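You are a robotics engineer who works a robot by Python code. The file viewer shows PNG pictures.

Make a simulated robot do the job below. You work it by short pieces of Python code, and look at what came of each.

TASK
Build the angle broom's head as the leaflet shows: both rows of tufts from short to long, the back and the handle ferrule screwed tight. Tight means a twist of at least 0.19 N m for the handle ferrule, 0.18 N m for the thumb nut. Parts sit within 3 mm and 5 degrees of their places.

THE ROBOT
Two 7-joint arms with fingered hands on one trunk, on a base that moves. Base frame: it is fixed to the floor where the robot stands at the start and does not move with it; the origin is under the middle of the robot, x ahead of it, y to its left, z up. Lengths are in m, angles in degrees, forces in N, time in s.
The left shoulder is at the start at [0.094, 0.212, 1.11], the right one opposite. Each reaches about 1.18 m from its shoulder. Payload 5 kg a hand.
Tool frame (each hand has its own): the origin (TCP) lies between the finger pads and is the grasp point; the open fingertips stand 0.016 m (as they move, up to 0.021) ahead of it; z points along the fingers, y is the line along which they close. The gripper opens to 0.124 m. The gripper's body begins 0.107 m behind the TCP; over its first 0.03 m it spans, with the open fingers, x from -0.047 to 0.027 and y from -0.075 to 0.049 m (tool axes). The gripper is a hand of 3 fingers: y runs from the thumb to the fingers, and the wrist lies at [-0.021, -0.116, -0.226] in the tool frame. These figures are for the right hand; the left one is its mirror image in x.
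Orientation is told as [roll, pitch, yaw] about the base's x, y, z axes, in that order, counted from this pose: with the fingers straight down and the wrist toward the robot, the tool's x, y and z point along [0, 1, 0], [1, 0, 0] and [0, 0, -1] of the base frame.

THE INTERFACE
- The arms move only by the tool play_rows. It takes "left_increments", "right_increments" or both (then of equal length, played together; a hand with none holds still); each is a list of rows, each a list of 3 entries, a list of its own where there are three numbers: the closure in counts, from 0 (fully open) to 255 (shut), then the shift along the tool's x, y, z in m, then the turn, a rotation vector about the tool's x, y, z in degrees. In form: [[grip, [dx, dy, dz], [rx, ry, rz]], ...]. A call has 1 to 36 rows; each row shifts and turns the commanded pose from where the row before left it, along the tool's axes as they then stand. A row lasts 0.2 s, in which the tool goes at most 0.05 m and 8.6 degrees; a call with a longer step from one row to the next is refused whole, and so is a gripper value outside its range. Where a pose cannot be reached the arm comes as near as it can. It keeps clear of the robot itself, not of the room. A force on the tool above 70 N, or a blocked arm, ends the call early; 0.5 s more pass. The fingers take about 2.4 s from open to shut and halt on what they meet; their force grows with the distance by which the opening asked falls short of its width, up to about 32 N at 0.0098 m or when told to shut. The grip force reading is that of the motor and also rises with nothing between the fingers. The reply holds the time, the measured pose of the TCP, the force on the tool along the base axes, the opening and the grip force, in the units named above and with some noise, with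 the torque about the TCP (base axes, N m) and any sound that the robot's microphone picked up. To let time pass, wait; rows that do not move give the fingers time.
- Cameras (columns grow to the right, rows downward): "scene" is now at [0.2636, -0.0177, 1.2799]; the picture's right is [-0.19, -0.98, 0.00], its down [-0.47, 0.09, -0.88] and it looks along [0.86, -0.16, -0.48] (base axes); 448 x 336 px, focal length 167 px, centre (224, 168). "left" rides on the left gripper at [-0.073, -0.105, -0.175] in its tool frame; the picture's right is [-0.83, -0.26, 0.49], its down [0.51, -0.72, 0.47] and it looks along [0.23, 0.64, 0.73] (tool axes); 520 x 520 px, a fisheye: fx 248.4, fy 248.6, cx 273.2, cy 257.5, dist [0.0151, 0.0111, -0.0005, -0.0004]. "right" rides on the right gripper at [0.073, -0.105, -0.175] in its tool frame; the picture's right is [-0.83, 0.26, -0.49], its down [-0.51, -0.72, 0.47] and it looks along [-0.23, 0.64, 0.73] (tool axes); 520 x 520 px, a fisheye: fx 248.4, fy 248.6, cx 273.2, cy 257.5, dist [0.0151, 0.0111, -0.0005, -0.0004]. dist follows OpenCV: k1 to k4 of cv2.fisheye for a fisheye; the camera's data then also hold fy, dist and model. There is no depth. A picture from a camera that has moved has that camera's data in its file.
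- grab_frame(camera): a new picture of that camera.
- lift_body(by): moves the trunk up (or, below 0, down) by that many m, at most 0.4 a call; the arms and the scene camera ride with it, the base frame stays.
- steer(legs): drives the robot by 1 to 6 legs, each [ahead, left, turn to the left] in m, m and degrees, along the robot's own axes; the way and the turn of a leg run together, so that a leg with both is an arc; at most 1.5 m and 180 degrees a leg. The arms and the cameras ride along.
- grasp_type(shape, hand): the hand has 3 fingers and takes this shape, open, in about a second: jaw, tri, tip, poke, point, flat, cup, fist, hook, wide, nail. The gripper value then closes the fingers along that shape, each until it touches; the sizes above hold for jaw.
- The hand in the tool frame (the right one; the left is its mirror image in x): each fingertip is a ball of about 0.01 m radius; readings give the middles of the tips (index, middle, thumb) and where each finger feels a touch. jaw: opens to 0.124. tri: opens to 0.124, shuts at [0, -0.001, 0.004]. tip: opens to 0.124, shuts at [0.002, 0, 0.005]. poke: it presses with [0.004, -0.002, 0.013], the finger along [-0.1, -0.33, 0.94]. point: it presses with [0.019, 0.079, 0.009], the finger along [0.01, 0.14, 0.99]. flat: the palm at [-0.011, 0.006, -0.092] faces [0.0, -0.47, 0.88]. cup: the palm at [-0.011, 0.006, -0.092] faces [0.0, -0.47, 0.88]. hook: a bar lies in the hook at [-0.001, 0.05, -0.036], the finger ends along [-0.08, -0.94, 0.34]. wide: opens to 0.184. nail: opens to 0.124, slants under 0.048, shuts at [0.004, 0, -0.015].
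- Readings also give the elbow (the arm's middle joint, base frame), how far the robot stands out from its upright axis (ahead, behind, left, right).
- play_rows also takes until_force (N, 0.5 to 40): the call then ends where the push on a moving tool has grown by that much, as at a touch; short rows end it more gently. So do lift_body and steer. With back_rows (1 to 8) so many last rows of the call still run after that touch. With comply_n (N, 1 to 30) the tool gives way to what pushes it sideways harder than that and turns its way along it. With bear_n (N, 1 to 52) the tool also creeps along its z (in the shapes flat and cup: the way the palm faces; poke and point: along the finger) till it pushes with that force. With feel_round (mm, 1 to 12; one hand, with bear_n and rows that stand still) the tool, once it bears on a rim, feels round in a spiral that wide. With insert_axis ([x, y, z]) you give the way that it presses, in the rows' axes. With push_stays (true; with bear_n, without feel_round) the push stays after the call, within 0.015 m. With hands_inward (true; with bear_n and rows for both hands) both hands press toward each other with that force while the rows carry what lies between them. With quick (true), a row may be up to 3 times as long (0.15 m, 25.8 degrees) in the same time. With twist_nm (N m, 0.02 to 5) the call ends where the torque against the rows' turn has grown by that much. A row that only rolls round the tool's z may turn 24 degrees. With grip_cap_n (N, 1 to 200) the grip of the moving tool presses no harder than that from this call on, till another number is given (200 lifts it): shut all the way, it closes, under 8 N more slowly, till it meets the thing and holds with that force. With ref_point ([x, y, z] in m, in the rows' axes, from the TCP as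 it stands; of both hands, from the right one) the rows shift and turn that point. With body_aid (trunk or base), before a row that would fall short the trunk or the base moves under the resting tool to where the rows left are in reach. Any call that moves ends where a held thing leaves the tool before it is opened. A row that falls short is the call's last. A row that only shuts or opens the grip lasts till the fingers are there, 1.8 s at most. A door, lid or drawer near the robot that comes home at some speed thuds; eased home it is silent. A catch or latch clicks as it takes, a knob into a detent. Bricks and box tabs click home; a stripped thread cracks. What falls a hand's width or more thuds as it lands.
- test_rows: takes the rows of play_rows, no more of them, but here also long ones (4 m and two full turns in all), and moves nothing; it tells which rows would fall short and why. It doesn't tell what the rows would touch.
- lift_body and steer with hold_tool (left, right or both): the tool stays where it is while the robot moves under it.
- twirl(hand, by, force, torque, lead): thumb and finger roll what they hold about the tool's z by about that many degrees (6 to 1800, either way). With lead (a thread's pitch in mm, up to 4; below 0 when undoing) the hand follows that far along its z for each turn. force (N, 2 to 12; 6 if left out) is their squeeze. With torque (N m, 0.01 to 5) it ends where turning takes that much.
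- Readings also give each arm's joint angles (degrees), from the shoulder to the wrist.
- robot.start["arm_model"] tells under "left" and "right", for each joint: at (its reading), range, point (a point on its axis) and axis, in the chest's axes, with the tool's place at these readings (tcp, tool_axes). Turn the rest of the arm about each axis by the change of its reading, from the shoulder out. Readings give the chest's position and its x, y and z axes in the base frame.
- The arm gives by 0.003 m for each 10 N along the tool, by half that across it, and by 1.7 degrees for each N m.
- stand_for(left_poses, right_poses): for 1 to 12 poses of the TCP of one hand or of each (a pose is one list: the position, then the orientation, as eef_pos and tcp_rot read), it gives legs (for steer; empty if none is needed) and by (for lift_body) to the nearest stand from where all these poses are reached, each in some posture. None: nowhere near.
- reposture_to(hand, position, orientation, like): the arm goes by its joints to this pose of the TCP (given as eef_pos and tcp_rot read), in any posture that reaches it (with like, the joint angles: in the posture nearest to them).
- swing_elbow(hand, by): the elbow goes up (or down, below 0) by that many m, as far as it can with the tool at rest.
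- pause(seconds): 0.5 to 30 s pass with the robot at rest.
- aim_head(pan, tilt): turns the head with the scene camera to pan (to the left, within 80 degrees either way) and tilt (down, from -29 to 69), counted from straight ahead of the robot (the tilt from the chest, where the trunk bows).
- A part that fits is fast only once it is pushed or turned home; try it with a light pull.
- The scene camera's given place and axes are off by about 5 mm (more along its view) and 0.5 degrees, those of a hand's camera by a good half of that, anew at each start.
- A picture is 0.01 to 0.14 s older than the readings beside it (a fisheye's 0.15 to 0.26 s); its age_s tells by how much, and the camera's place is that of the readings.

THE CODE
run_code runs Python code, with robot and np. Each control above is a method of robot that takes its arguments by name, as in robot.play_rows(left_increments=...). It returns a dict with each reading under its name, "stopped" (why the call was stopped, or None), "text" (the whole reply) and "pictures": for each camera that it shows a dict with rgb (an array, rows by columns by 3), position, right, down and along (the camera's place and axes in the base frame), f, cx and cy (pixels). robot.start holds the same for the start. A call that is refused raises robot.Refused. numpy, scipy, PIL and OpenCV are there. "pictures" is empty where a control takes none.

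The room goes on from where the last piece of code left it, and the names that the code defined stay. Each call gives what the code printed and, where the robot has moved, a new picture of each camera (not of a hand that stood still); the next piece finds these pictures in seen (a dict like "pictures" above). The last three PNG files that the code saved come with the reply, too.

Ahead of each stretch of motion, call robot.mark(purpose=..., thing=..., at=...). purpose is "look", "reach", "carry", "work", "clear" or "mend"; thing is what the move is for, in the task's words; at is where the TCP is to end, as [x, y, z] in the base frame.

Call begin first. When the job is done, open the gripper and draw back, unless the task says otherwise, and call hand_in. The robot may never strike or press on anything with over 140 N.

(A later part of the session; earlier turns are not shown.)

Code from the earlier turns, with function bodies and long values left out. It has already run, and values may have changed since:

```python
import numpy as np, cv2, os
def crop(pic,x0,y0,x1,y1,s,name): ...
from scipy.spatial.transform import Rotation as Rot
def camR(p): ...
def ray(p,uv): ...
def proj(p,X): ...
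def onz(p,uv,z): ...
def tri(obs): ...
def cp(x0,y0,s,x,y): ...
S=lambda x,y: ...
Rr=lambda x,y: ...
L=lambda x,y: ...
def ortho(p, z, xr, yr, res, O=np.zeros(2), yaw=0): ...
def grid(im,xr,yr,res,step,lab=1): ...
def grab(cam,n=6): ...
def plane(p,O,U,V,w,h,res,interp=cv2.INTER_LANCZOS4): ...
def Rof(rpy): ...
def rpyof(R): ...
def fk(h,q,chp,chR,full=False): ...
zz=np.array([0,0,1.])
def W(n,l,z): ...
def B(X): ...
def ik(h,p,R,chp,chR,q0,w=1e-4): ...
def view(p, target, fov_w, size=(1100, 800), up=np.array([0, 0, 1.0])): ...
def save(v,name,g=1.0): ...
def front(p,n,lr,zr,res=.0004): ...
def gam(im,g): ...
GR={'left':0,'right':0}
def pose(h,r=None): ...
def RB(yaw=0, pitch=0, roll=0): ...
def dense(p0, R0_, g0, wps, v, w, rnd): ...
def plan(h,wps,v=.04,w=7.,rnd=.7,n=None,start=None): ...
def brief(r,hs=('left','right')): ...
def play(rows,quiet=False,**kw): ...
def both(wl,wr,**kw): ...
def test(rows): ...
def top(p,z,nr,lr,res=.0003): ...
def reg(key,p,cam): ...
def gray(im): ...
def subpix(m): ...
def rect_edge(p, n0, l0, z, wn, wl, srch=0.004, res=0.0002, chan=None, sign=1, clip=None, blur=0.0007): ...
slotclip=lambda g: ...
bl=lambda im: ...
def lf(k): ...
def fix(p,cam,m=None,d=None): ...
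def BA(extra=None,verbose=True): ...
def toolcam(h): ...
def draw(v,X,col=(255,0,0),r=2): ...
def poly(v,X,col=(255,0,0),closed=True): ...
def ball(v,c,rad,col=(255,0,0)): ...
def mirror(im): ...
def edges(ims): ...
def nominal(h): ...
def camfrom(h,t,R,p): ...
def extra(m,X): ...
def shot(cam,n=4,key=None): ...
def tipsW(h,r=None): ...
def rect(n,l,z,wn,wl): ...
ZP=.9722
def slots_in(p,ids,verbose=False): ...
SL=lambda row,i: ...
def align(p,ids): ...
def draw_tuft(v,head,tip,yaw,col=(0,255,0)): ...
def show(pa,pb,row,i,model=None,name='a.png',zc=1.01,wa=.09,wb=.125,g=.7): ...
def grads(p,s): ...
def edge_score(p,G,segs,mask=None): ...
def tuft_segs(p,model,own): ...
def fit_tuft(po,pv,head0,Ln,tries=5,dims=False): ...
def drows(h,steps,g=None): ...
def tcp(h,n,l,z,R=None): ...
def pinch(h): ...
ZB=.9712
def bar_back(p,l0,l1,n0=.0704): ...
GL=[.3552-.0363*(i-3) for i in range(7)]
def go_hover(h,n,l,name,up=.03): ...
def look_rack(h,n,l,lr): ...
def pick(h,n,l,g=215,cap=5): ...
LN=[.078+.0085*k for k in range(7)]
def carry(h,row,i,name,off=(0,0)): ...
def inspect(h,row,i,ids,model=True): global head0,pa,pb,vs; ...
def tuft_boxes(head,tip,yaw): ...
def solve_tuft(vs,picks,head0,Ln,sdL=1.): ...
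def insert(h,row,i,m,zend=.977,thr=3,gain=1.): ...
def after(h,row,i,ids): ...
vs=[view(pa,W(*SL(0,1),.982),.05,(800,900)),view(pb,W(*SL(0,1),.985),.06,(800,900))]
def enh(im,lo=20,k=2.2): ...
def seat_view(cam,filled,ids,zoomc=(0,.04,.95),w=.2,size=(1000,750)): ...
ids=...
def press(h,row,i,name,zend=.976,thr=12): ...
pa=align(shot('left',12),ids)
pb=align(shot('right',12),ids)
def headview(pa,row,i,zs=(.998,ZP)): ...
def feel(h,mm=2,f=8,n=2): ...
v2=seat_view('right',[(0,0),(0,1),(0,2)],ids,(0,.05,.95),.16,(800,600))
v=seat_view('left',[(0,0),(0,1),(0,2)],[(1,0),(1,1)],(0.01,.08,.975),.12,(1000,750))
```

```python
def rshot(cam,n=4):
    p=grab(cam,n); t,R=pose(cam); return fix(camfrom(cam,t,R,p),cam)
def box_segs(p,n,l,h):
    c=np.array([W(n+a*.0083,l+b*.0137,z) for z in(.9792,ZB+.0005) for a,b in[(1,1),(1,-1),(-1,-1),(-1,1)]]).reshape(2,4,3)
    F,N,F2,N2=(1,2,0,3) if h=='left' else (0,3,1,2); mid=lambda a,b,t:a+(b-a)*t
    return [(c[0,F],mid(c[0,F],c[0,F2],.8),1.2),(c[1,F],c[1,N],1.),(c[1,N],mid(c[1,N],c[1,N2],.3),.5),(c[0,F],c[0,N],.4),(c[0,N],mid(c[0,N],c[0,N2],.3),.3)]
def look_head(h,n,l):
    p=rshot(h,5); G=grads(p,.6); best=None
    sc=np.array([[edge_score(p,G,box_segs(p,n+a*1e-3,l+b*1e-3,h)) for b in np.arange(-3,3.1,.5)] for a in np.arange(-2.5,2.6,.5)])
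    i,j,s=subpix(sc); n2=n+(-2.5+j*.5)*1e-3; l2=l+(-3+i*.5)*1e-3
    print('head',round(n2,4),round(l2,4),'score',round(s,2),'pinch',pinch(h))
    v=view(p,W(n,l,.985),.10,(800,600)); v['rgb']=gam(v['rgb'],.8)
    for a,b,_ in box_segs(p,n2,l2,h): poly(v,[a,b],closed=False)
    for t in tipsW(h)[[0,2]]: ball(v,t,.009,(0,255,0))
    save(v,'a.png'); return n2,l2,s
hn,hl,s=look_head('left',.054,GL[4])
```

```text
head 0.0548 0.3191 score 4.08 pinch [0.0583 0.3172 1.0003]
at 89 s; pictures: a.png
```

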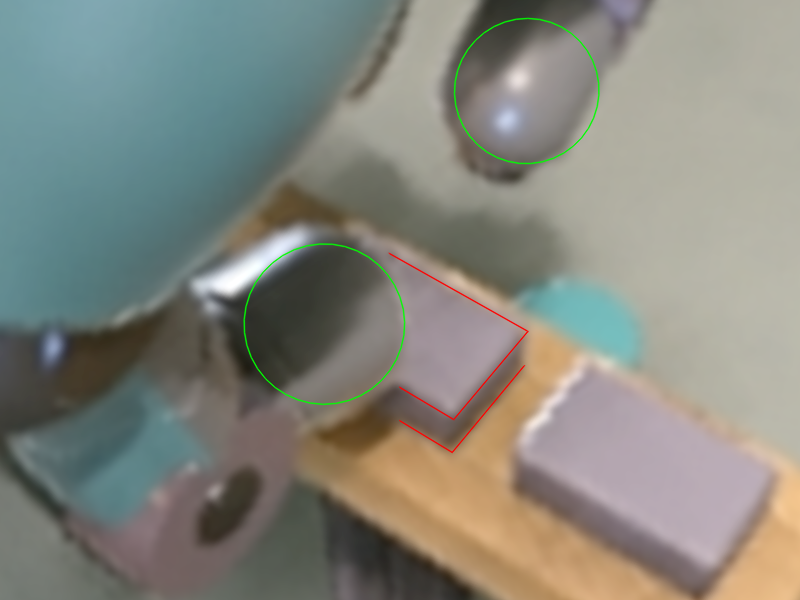

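```python
def inspect(h,row,i,ids,idso=None):
    global pa,pb,vs,head0,VP
    o='right' if h=='left' else 'left'
    p=rshot(h,5); pa=align(p,ids); pb=align(shot(o,5),idso or ids)
    head0=pinch(h)+[0,0,-.002]+B(pa['position'])-B(p['position'])
    print('head0',head0,'slot',SL(row,i))
    VP=dict(zc=1.018+.004*i,wa=.095+.002*i,wb=.125+.008*i)
    vs=show(pa,pb,row,i,None,**VP)
ok=pick('left',.0548,.3195)
if ok:
    r=carry('left',0,3,'grey tuft 4')
    ids=[(r_,i) for r_ in (0,1) for i in range(5,7)]+[(1,4)]
    inspect('left',0,3,ids)
```

```text
t 90.5 stopped: stopped in row 6 (left hand): the force on the tool changed by as much as was asked; the commanded pose now lies on the row's line, as far along as the tool got
left B [0.0526 0.3257 0.967 ] rot [0.1, -3.8, 16.0] F [1.0, 0.8, 0.2] M [0.04, 0.0, -0.01] w 0.0194 ff 0.0 elb [-0.19  0.76  1.23] q [99, 62, -89, 128, 37, -82, 88]
  > left joints allow a turn about the tool's z of: [250.0, -90.0]
  > stopped in row 6 (left hand): the force on the tool changed by as much as was asked; the commanded pose now lies on the row's line, as far along as the tool got
pinch [0.0518 0.3216 0.9824] [[-0.0048, 0.0202, -0.014], [0.0129, -0.0035, -0.0574], [-0.0032, -0.0214, -0.0159]]
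t 92.2 stopped: None
left B [0.0525 0.3259 0.9672] rot [0.1, -3.8, 16.1] F [1.0, -0.1, 2.0] M [0.02, 0.0, 0.01] w 0.0137 ff 5.4 elb [-0.2   0.76  1.23] q [99, 62, -89, 128, 37, -82, 88]
  > left_touch: [[-0.005, 0.0088, -0.0111], -, [-0.0027, -0.0088, -0.0151]]
  > left joints allow a turn about the tool's z of: [250.0, -90.0]
pinch [0.0518 0.3218 0.9826] [[-0.0051, 0.0159, -0.0154], [0.0124, -0.0048, -0.0681], [-0.0027, -0.017, -0.0176]]
t 96.4 stopped: None
left B [0.0141 0.0027 1.0736] rot [0.1, -3.9, 15.5] F [-0.2, 0.7, 0.5] M [0.03, -0.04, 0.02] w 0.0112 ff 5.2 elb [-0.05  0.45  1.26] q [109, 20, -86, 112, 48, -104, 100]
  > left_touch: [[-0.005, 0.0077, -0.0128], -, [-0.004, -0.0091, -0.0154]]
  > left joints allow a turn about the tool's z of: [260.0, -100.0]
align [ 0.2 -2.8] spread [0.2 0.3]
align [ 3.4 -0.4] spread [0.5 0.1]
head0 [0.0131 0.0014 1.087 ] slot (0.01403, 0.00020000000000000573)
at 96 s; pictures: scene, left, a.png
```

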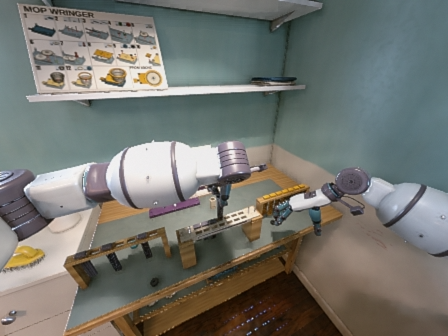

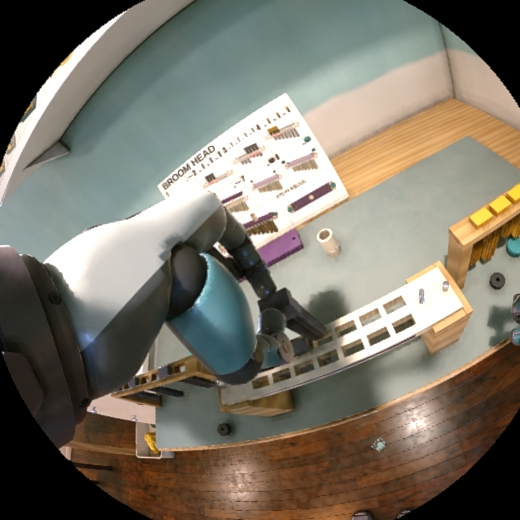

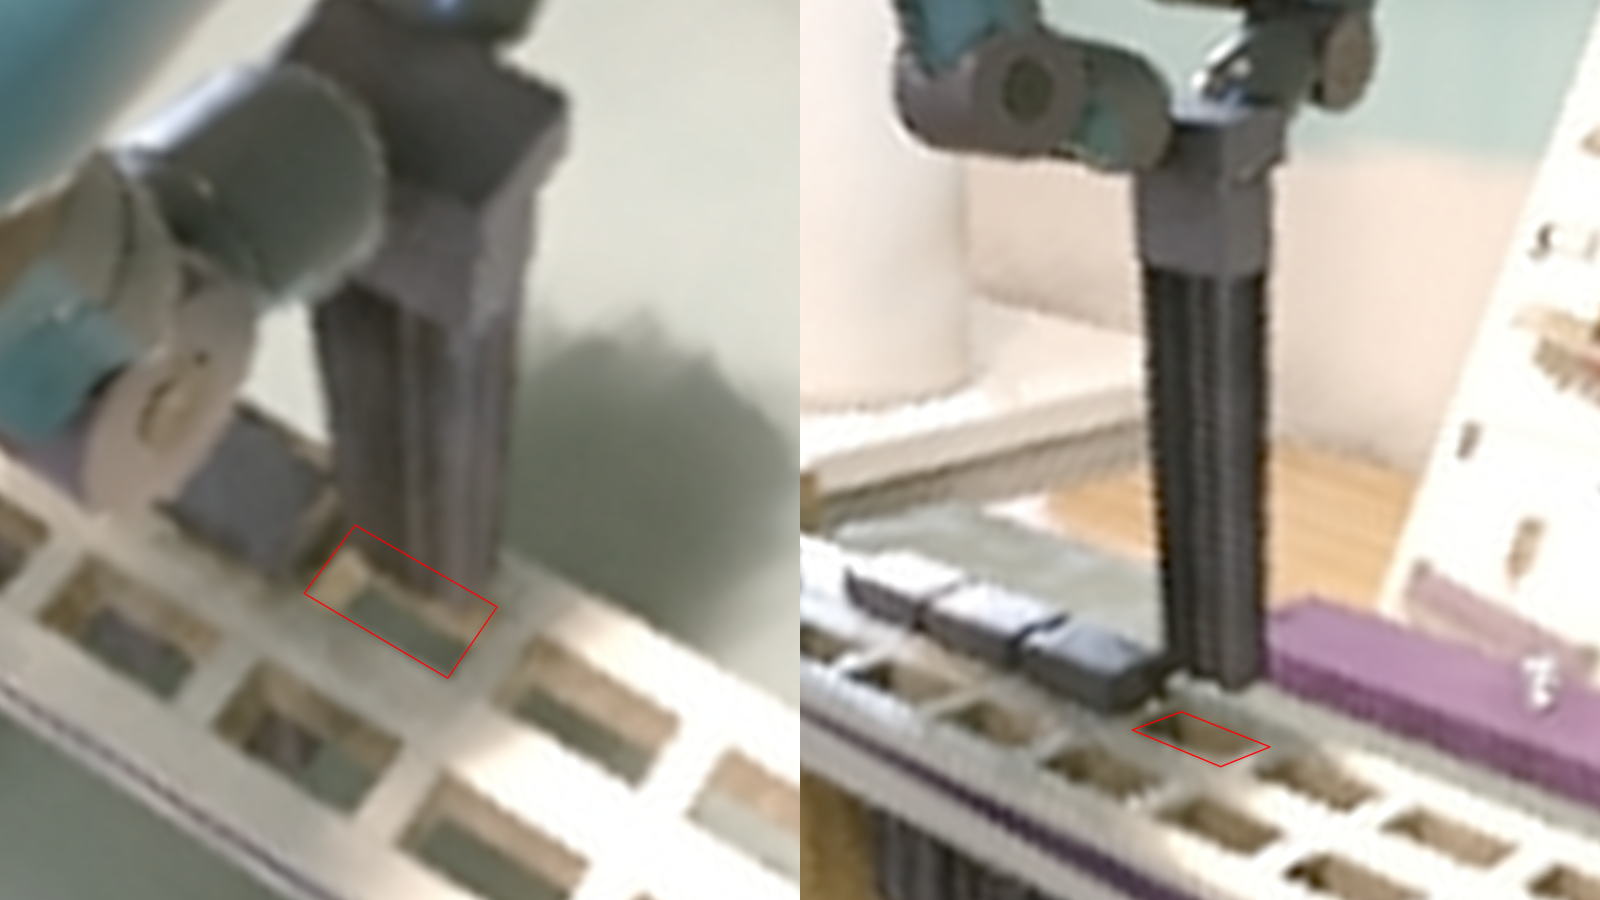

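```python
def cam_pts(p,X): return (np.array(X)-p['position'])@camR(p)
def approach(h,row,i,m,ids):
    global HELD
    head,tip=W(*m[0]),W(*m[1]); HELD=cam_pts(pa,[head,tip]); t,R=pose(h); off=W(*pinch(h))+[0,0,-.002]-W(*head0)
    a=(head-tip); Ln=np.linalg.norm(a); a/=Ln
    dR=Rot.from_rotvec(np.cross(a,zz)); tip2=W(*SL(row,i),ZP+.0045); head2=tip2+zz*Ln
    dR=Rot.from_rotvec(zz*np.radians(np.clip(-.35-m[2],-2,2)))*dR
    t2=head2+off+dR.apply(t-(head+off))
    print('turn',np.degrees(B(dR.as_rotvec()+W(0,0,0))).round(1),'move',((B(t2)-B(t))*1000).round(1))
    rows=[];Rp=R;pp=t
    for u,w in [(.5,.3),(1,.65),(1,1)]:
        Rj=Rot.from_rotvec(dR.as_rotvec()*u).as_matrix()@R; pj=t+(t2-t)*[u,u,w]
        rows.append([255,(Rp.T@(pj-pp)).tolist(),np.degrees(Rot.from_matrix(Rp.T@Rj).as_rotvec()).tolist()]); Rp=Rj;pp=pj
    play({h:rows}); return held(h,row,i,ids)
def held(h,row,i,ids):
    p=align(rshot(h,4),ids); X=B(p['position']+HELD@camR(p).T); print('head,tip minus slot',((X-[*SL(row,i),ZP])*1000).round(1).tolist()); return p,X
def feed(h,row,i,X,zend=.977,gain=.8):
    s=np.array(SL(row,i)); d=(s-X[1,:2])*gain; d2=(s-X[0,:2])*gain-d
    D1=X[0,2]-1.004; n=int(np.ceil((D1-.002)/.005))
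    steps=[(d[0],d[1],-.002)]+[(d2[0]/n*(j>=n//2)*n/(n-n//2),d2[1]/n*(j>=n//2)*n/(n-n//2),-(D1-.002)/n) for j in range(n)]+[(0,0,-.0025)]*4
    D=.994-zend; k=int(np.ceil(D/.004)); steps+=[(0,0,-D/k)]*k
    r=play({h:drows(h,steps)},until_force=3); print('pinch',pinch(h)); return pinch(h)[2]
picks=[('bvFR',(520,330)),('bvFR',(497,550)),('bvNL',(312,330)),('bvNL',(342,520)),('b1NR',(460,613)),('b1NRNL',(385,570)),('h0NR',(478,203)),('h0FR',(574,93)),
('bvNL',(1143,290)),('bvNL',(1168,640)),('bvFR',(1268,290)),('bvFR',(1264,660)),('b1NRFR',(1245,688))]
m=solve_tuft(vs,picks,head0+[0,0,.0008],LN[3])
p,X=approach('left',0,3,m,ids)
_=show(p,align(shot('right',4),ids),0,3,(X[0],X[1],-.35),**VP)
```

```text
res [-0.9  0.3  0.3 -0.3  0.1  0.1 -0.3  0.2  0.6  0.1 -1.1  0.2 -1.2 -0.3  0.9 -0.7 -0.2 -1.2 -0.1  0.4 -0.6]
head [  12.9   -1.1 1087.7] tip [ 16.6  -1.6 984.6] yaw -1.0 len 103.1
turn [0.3 2.1 0.6] move [ 0.6  1.3 -7.9]
t 97.3 stopped: None
left B [0.0141 0.0045 1.0644] rot [0.5, -2.0, 16.4] F [0.3, 0.3, -0.3] M [-0.01, -0.01, 0.01] w 0.0112 ff 4.9 elb [-0.05  0.45  1.26] q [108, 20, -86, 111, 49, -104, 100]
  > left_touch: [[-0.0046, 0.0081, -0.0128], -, [-0.0035, -0.0087, -0.0149]]
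  > left joints allow a turn about the tool's z of: [260.0, -80.0]
align [-0.3 -1.2] spread [0.4 0.3]
head,tip minus slot [[-0.1, -1.1, 106.3], [0.2, -1.1, 3.1]]
align [ 3.5 -1.2] spread [0.1 0.3]
at 97 s; pictures: scene, left, a.png
```

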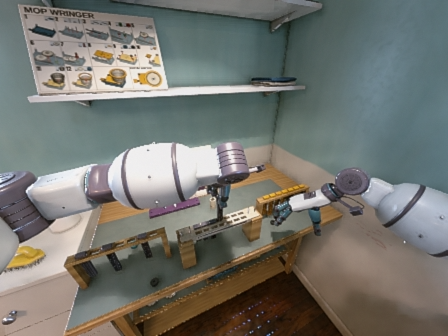

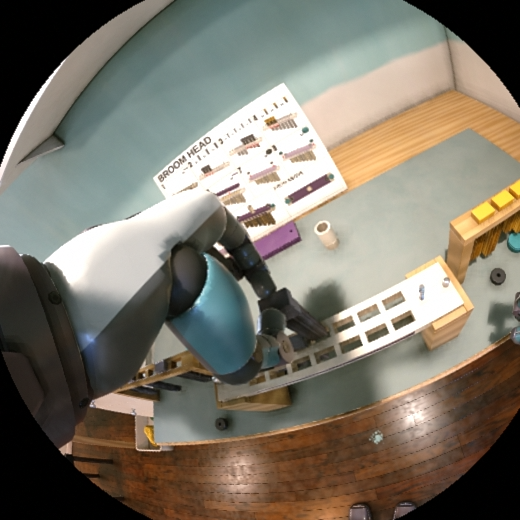

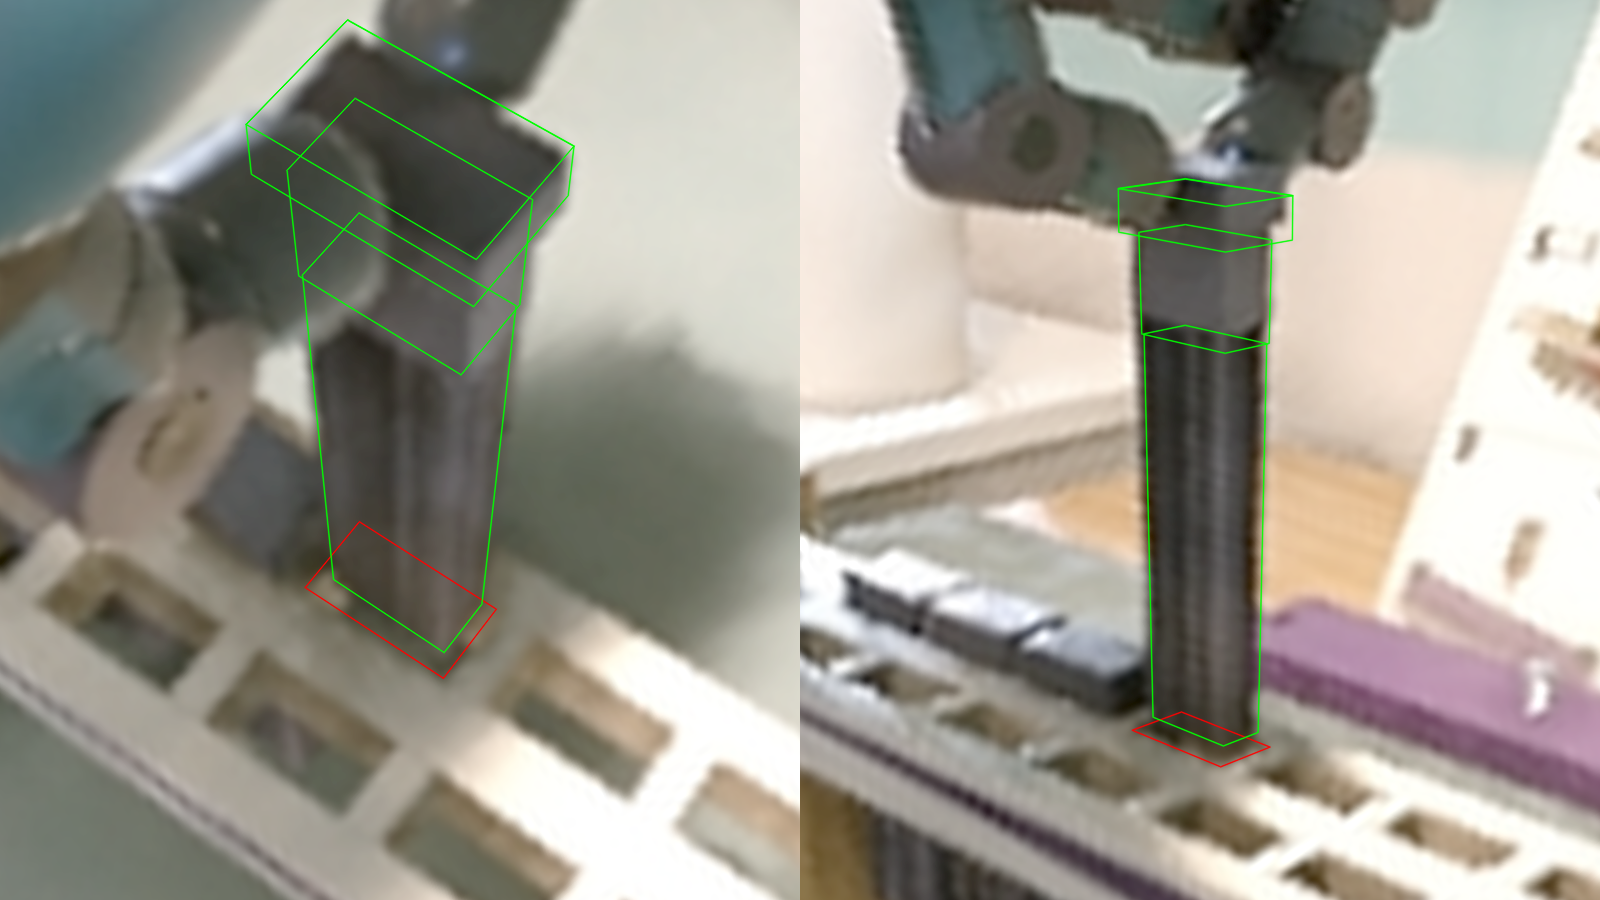

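```python
def feel(h,mm=2,f=8,n=2):
    _,R=pose(h); r=play({h:[[GR[h],[0,0,0],[0,0,0]]]*n},bear_n=f,feel_round=mm,insert_axis=(R.T@-zz).tolist(),grip_cap_n=14); print('pinch',pinch(h)); return r
z=feed('left',0,3,X,gain=.5)
if .990<z<1.008:
    p,X2=held('left',0,3,ids)
    robot.mark(purpose='work',thing='grey tuft 4',at=tcp('left',*SL(0,3),.982).tolist()); r=feel('left')
_=after('left',0,3,ids)
```

```text
t 102.0 stopped: stopped in row 21 (left hand): the force on the tool changed by as much as was asked; the commanded pose now lies on the row's line, as far along as the tool got
left B [0.0143 0.0062 0.9855] rot [0.5, -2.0, 16.4] F [0.0, 0.2, 0.6] M [0.0, 0.05, -0.01] w 0.0114 ff 4.8 elb [-0.05  0.46  1.22] q [103, 21, -90, 110, 43, -100, 102]
  > left_touch: [[-0.0044, 0.0085, -0.0126], -, [-0.0043, -0.0089, -0.0151]]
  > left joints allow a turn about the tool's z of: [260.0, -70.0]
  > stopped in row 21 (left hand): the force on the tool changed by as much as was asked; the commanded pose now lies on the row's line, as far along as the tool got
pinch [0.014  0.002  1.0009]
align [ 0.6 -1.2] spread [0.3 0.2]
head,tip minus slot [[-0.8, 0.5, 27.4], [-0.5, 0.6, -75.8]]
t 107.3 stopped: stopped in row 2 (left hand): it sank and bears again, or is held from two sides; the commanded pose is now the measured one
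left B [0.0146 0.0059 0.966 ] rot [-0.8, -2.6, 16.7] F [-1.0, 0.5, 1.8] M [-0.02, 0.0, 0.03] w 0.0114 ff 13.6 elb [-0.06  0.46  1.2 ] q [101, 21, -90, 110, 40, -99, 103]
  > left_touch: [[-0.0045, 0.0087, -0.0116], -, [-0.0032, -0.0079, -0.0145]]
  > left joints allow a turn about the tool's z of: [260.0, -70.0]
  > the left tool went since the first touch: [0.0009, 0.0002, -0.0179]
  > stopped in row 2 (left hand): it sank and bears again, or is held from two sides; the commanded pose is now the measured one
pinch [0.0142 0.0021 0.9814]
align [ 0.1 -1.4] spread [0.3 0.2]
align [ 2.9 -2.7] spread [0.4 0.8]
at 107 s; pictures: scene, left, a.png
```

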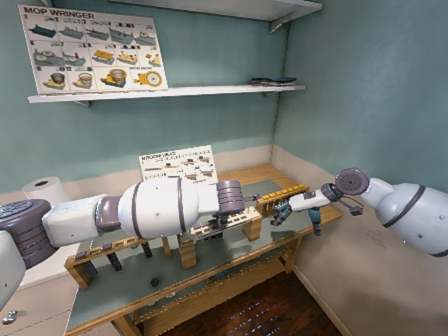

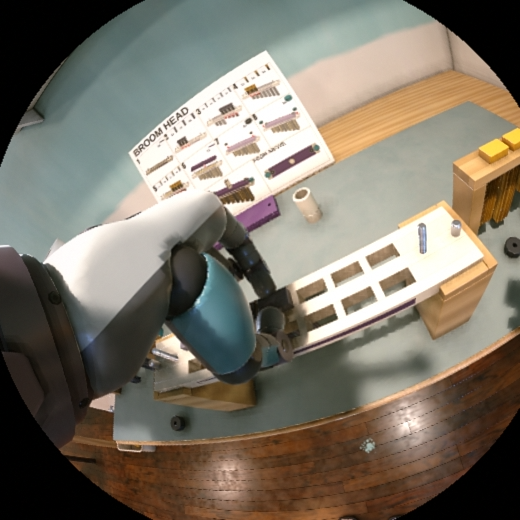

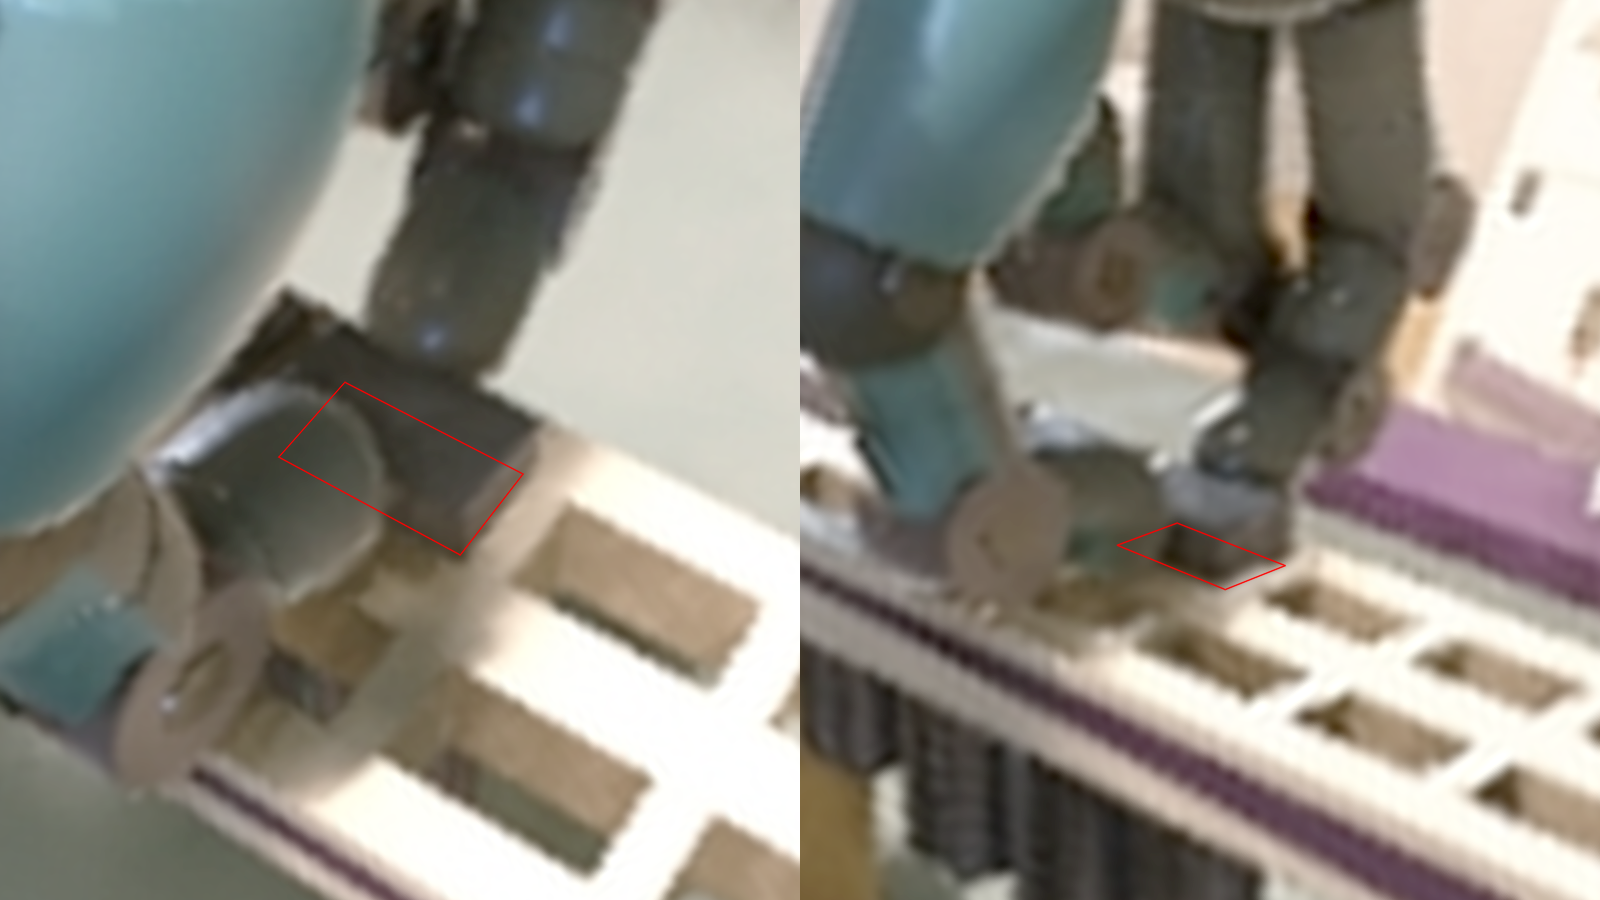

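```python
def pick(h,n,l,cmd=None,g=215,cap=5):
    b=pinch(h); c=b[:2] if cmd is None else .5*b[:2]+.5*np.array(cmd)
    dn,dl=n-c[0],l-c[1]; dz=ZB+.0135-b[2]
    k=max(2,int(np.ceil(-dz/.0045)))
    steps=[(dn/2 if i<2 else 0,dl/2 if i<2 else 0,dz/k) for i in range(k)]+[(0,0,-.002)]*4
    r=play({h:drows(h,steps,g)},until_force=2.5); print('pinch',pinch(h),r[h+'_fingertips'])
    z=pinch(h)[2]
    if not r['stopped'] or z>ZB+.0128 or z<ZB+.007: print('CHECK'); return False
    r=play({h:[[255,[0,0,0],[0,0,0]]]},grip_cap_n=cap,bear_n=2); print('pinch',pinch(h),r[h+'_fingertips'])
    return r[h+'_grip_width']>.0115 and r[h+'_grip_width']<.017
r=go_hover('left',.0542,GL[0],('grey tuft 4','grey tuft 5'))
hn,hl,s=look_head('left',.054,GL[0])
save(seat_view('right',[(0,i) for i in range(4)],[(1,i) for i in range(7)],(0,.03,.94),.2,(900,700)),'b.png')
```

```text
t 113.1 stopped: None
left B [0.0515 0.4688 0.9864] rot [0.0, -4.1, 16.2] F [0.4, 0.4, -0.2] M [-0.01, 0.0, 0.02] w 0.02 ff 0.2 elb [-0.32  0.85  1.26] q [98, 80, -88, 129, 41, -69, 76]
  > left joints allow a turn about the tool's z of: [230.0, -100.0]
head 0.0532 0.4636 score 4.12 pinch [0.0506 0.4647 1.0018]
align [ 1.7 -0.7] spread [0.3 0.8]
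at 113 s; pictures: scene, left, a.png, b.png
```

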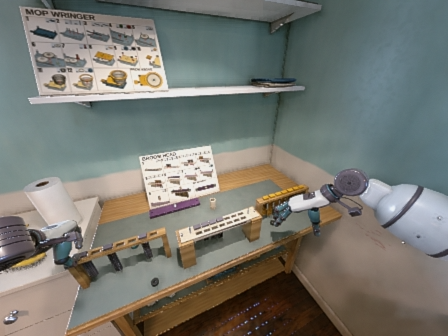

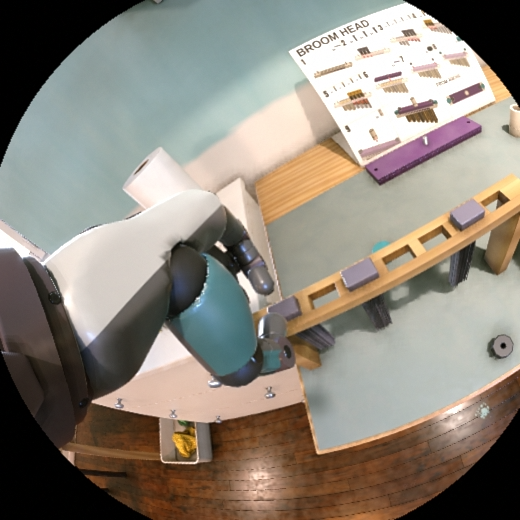

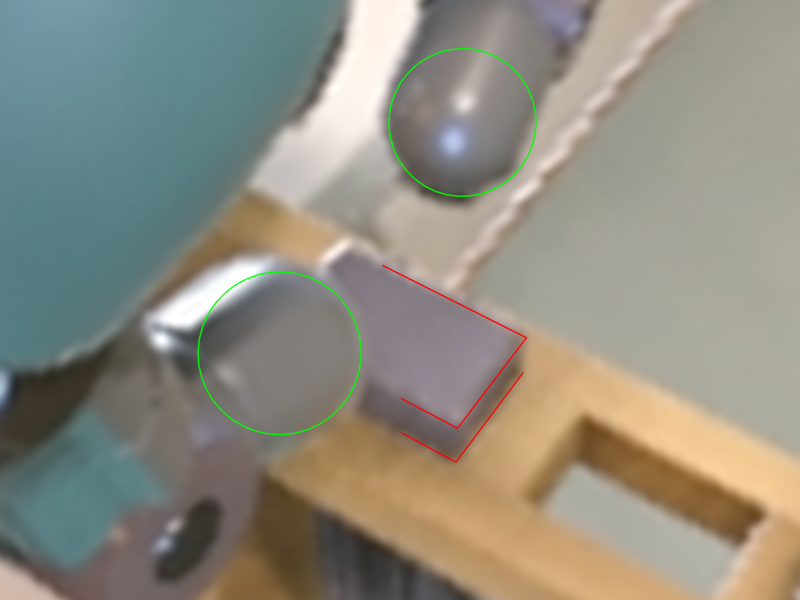

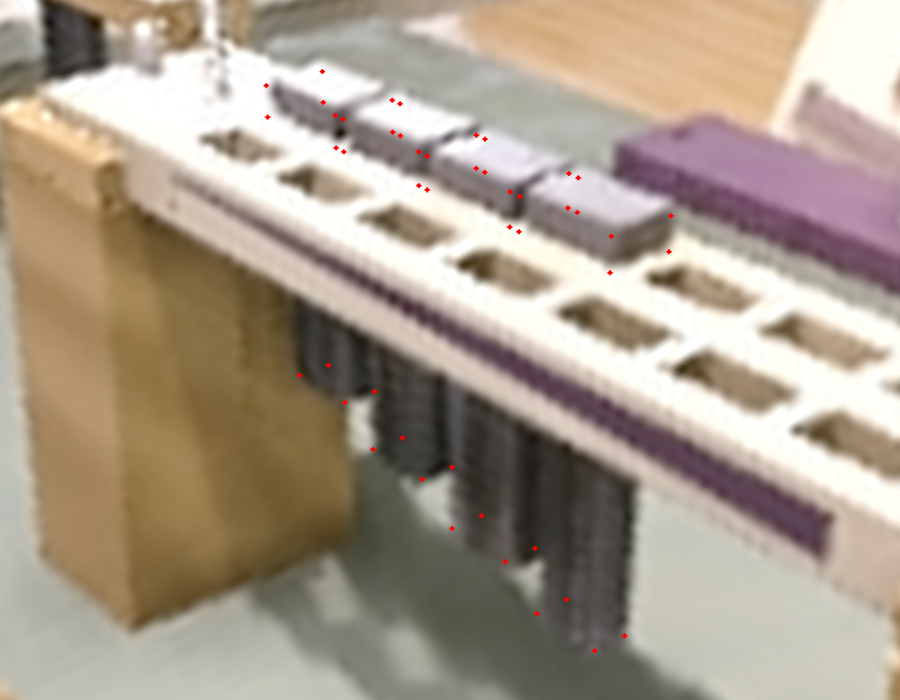

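```python
def pick2(h,n,l,cmd):
    b=pinch(h)
    if np.abs(b[:2]-cmd).max()>.002:
        c=.5*b[:2]+.5*np.array(cmd); dz=.9915-b[2]
        play({h:drows(h,[(n-c[0],l-c[1],dz/2),(0,0,dz/2)],215)},quiet=True); print('half way',pinch(h))
        b=pinch(h); return pick(h,n,l,.3*np.array([n,l])+.7*b[:2])
    return pick(h,n,l,cmd)
ok=pick2('left',.0534,.464,(.0542,GL[0]))
if ok:
    r=carry('left',0,4,'grey tuft 5')
    ids=[(0,6),(1,6),(1,5),(0,5)]
    inspect('left',0,4,ids,[(1,i) for i in range(1,7)]+[(0,6)])
```

```text
half way [0.0561 0.4648 0.9899]
t 115.4 stopped: stopped in row 5 (left hand): the force on the tool changed by as much as was asked; the commanded pose now lies on the row's line, as far along as the tool got
left B [0.0531 0.4659 0.9671] rot [0.0, -4.0, 16.1] F [0.7, 0.3, 1.2] M [0.0, -0.01, -0.02] w 0.0196 ff 0.2 elb [-0.31  0.85  1.26] q [96, 79, -88, 128, 39, -68, 78]
  > left joints allow a turn about the tool's z of: [230.0, -100.0]
  > stopped in row 5 (left hand): the force on the tool changed by as much as was asked; the commanded pose now lies on the row's line, as far along as the tool got
pinch [0.0523 0.4618 0.9825] [[-0.0045, 0.0194, -0.0143], [0.0118, -0.0037, -0.0562], [-0.003, -0.0207, -0.0159]]
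t 117.0 stopped: None
left B [0.0544 0.4683 0.9661] rot [-0.1, -3.7, 16.2] F [3.0, 0.8, 1.8] M [-0.02, 0.06, 0.01] w 0.0129 ff 5.3 elb [-0.31  0.85  1.26] q [96, 79, -88, 128, 39, -68, 78]
  > left_touch: [[-0.0047, 0.0079, -0.0134], -, [-0.004, -0.0092, -0.0166]]
  > left joints allow a turn about the tool's z of: [230.0, -100.0]
pinch [0.0537 0.4643 0.9815] [[-0.0059, 0.0156, -0.014], [0.0117, -0.0045, -0.0677], [-0.0031, -0.0173, -0.0165]]
t 122.5 stopped: None
left B [ 0.012  -0.0271  1.0829] rot [-0.1, -4.1, 15.9] F [0.5, -0.5, -0.5] M [0.03, 0.03, 0.02] w 0.0103 ff 5.2 elb [-0.05  0.42  1.28] q [110, 17, -88, 108, 49, -103, 102]
  > left_touch: [[-0.0045, 0.0076, -0.0111], -, [-0.003, -0.0089, -0.013]]
  > left joints allow a turn about the tool's z of: [260.0, -80.0]
align [-0.2 -1.1] spread [0.7 0.4]
align [ 1.5 -2.4] spread [1.2 1.5]
head0 [ 0.0113 -0.03    1.0963] slot (0.01384, -0.030799999999999994)
at 122 s; pictures: scene, left, a.png
```

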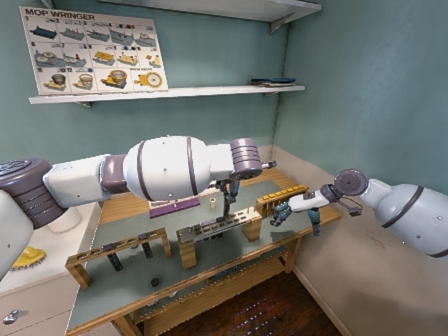

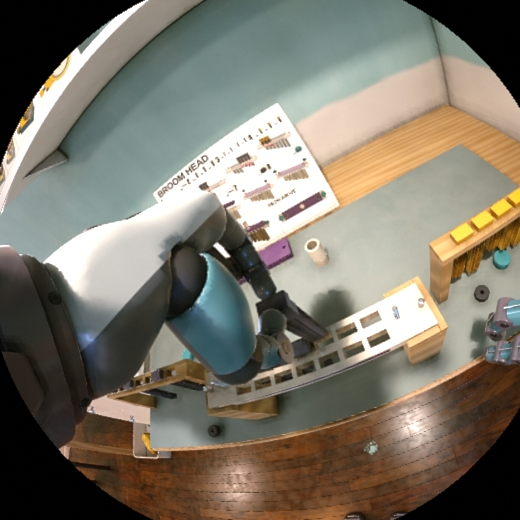

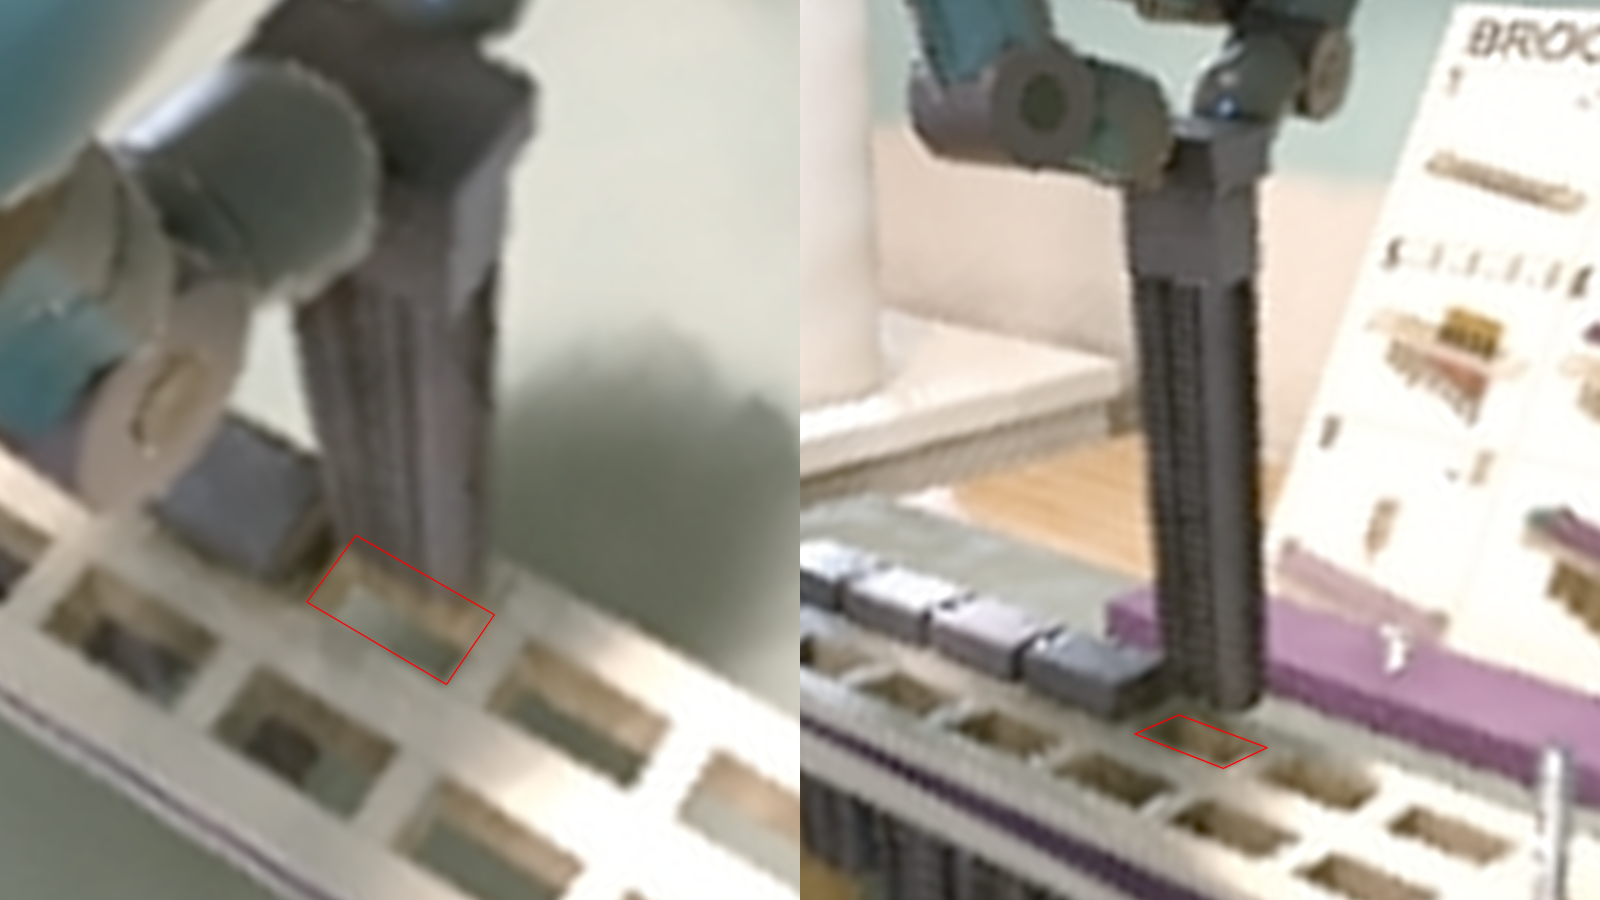

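```python
def do_insert(h,row,i,picks,name,dz=0,zend=.977,bias=(.0006,0)):
    global m,X
    m=solve_tuft(vs,picks,head0+[0,0,dz],LN[i])
    p,X=approach(h,row,i,m,ids)
    o='right' if h=='left' else 'left'
    _=show(p,align(shot(o,4),IDO),row,i,(X[0],X[1],-.35),name='b.png',**VP)
    if np.abs(X[1,:2]-SL(row,i)).max()>.003: print('OFF'); return
    z=feed(h,row,i,X-[bias[0]/.6,bias[1]/.6,0],zend=zend,gain=.6)
    if .992<z<1.008:
        held(h,row,i,ids)
        robot.mark(purpose='work',thing=name,at=tcp(h,*SL(row,i),.982).tolist()); feel(h)
    o='right' if h=='left' else 'left'
    show(align(rshot(h,3),ids),align(shot(o,3),IDO),row,i,zc=.99)
IDO=[(1,i) for i in range(0,7)]
picks=[('bvFR',(498,310)),('bvFR',(488,560)),('bvNL',(296,310)),('bvNL',(338,530)),('b1NR',(447,604)),('b1NRNL',(380,563)),('h0NR',(455,195)),('h0FR',(541,87)),
('bvNL',(1132,300)),('bvNL',(1158,630)),('bvFR',(1257,300)),('bvFR',(1266,680)),('b1NRFR',(1240,710))]
do_insert('left',0,4,picks,'grey tuft 5',dz=-.001)
```

```text
res [-0.4 -0.2  0.1 -0.   0.8  0.3  0.  -0.4  1.1  0.7 -1.4  0.7  0.3 -0.6 -0.5  0.8 -0.3 -0.  -0.6 -0.4 -0.1]
head [  10.8  -30.1 1094.8] tip [ 18.9 -29.8 982.4] yaw -0.2 len 112.4
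turn [-0.1  4.1 -0.1] move [ 2.2 -0.7 -5.5]
t 123.3 stopped: None
left B [ 0.0138 -0.0278  1.0768] rot [0.0, -0.1, 15.4] F [0.6, -0.6, 0.2] M [0.0, -0.01, 0.04] w 0.0103 ff 5.2 elb [-0.05  0.43  1.28] q [109, 17, -86, 106, 52, -102, 100]
  > left_touch: [[-0.0034, 0.0083, -0.0112], -, [-0.0032, -0.009, -0.0132]]
  > left joints allow a turn about the tool's z of: [250.0, -80.0]
align [ 1.5 -0.5] spread [0.5 0.3]
head,tip minus slot [[-2.0, -0.6, 116.5], [-1.7, -0.6, 3.9]]
align [ 0.5 -1.1] spread [0.8 1.8]
t 129.4 stopped: stopped in row 27 (left hand): the force on the tool changed by as much as was asked; the commanded pose now lies on the row's line, as far along as the tool got
left B [ 0.0163 -0.0274  0.9699] rot [0.0, -0.2, 15.4] F [0.0, -0.1, 0.9] M [-0.03, 0.02, 0.03] w 0.0105 ff 4.6 elb [-0.05  0.42  1.22] q [103, 17, -92, 105, 44, -96, 103]
  > left_touch: [[-0.0032, 0.0075, -0.0113], -, [-0.0042, -0.0087, -0.0131]]
  > left joints allow a turn about the tool's z of: [250.0, -80.0]
  > stopped in row 27 (left hand): the force on the tool changed by as much as was asked; the commanded pose now lies on the row's line, as far along as the tool got
pinch [ 0.0164 -0.0314  0.9853]
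align [ 1.9 -0.7] spread [0.6 0.2]
align [ 1.5 -0.8] spread [0.8 1.9]
at 129 s; pictures: scene, left, b.png, a.png
```

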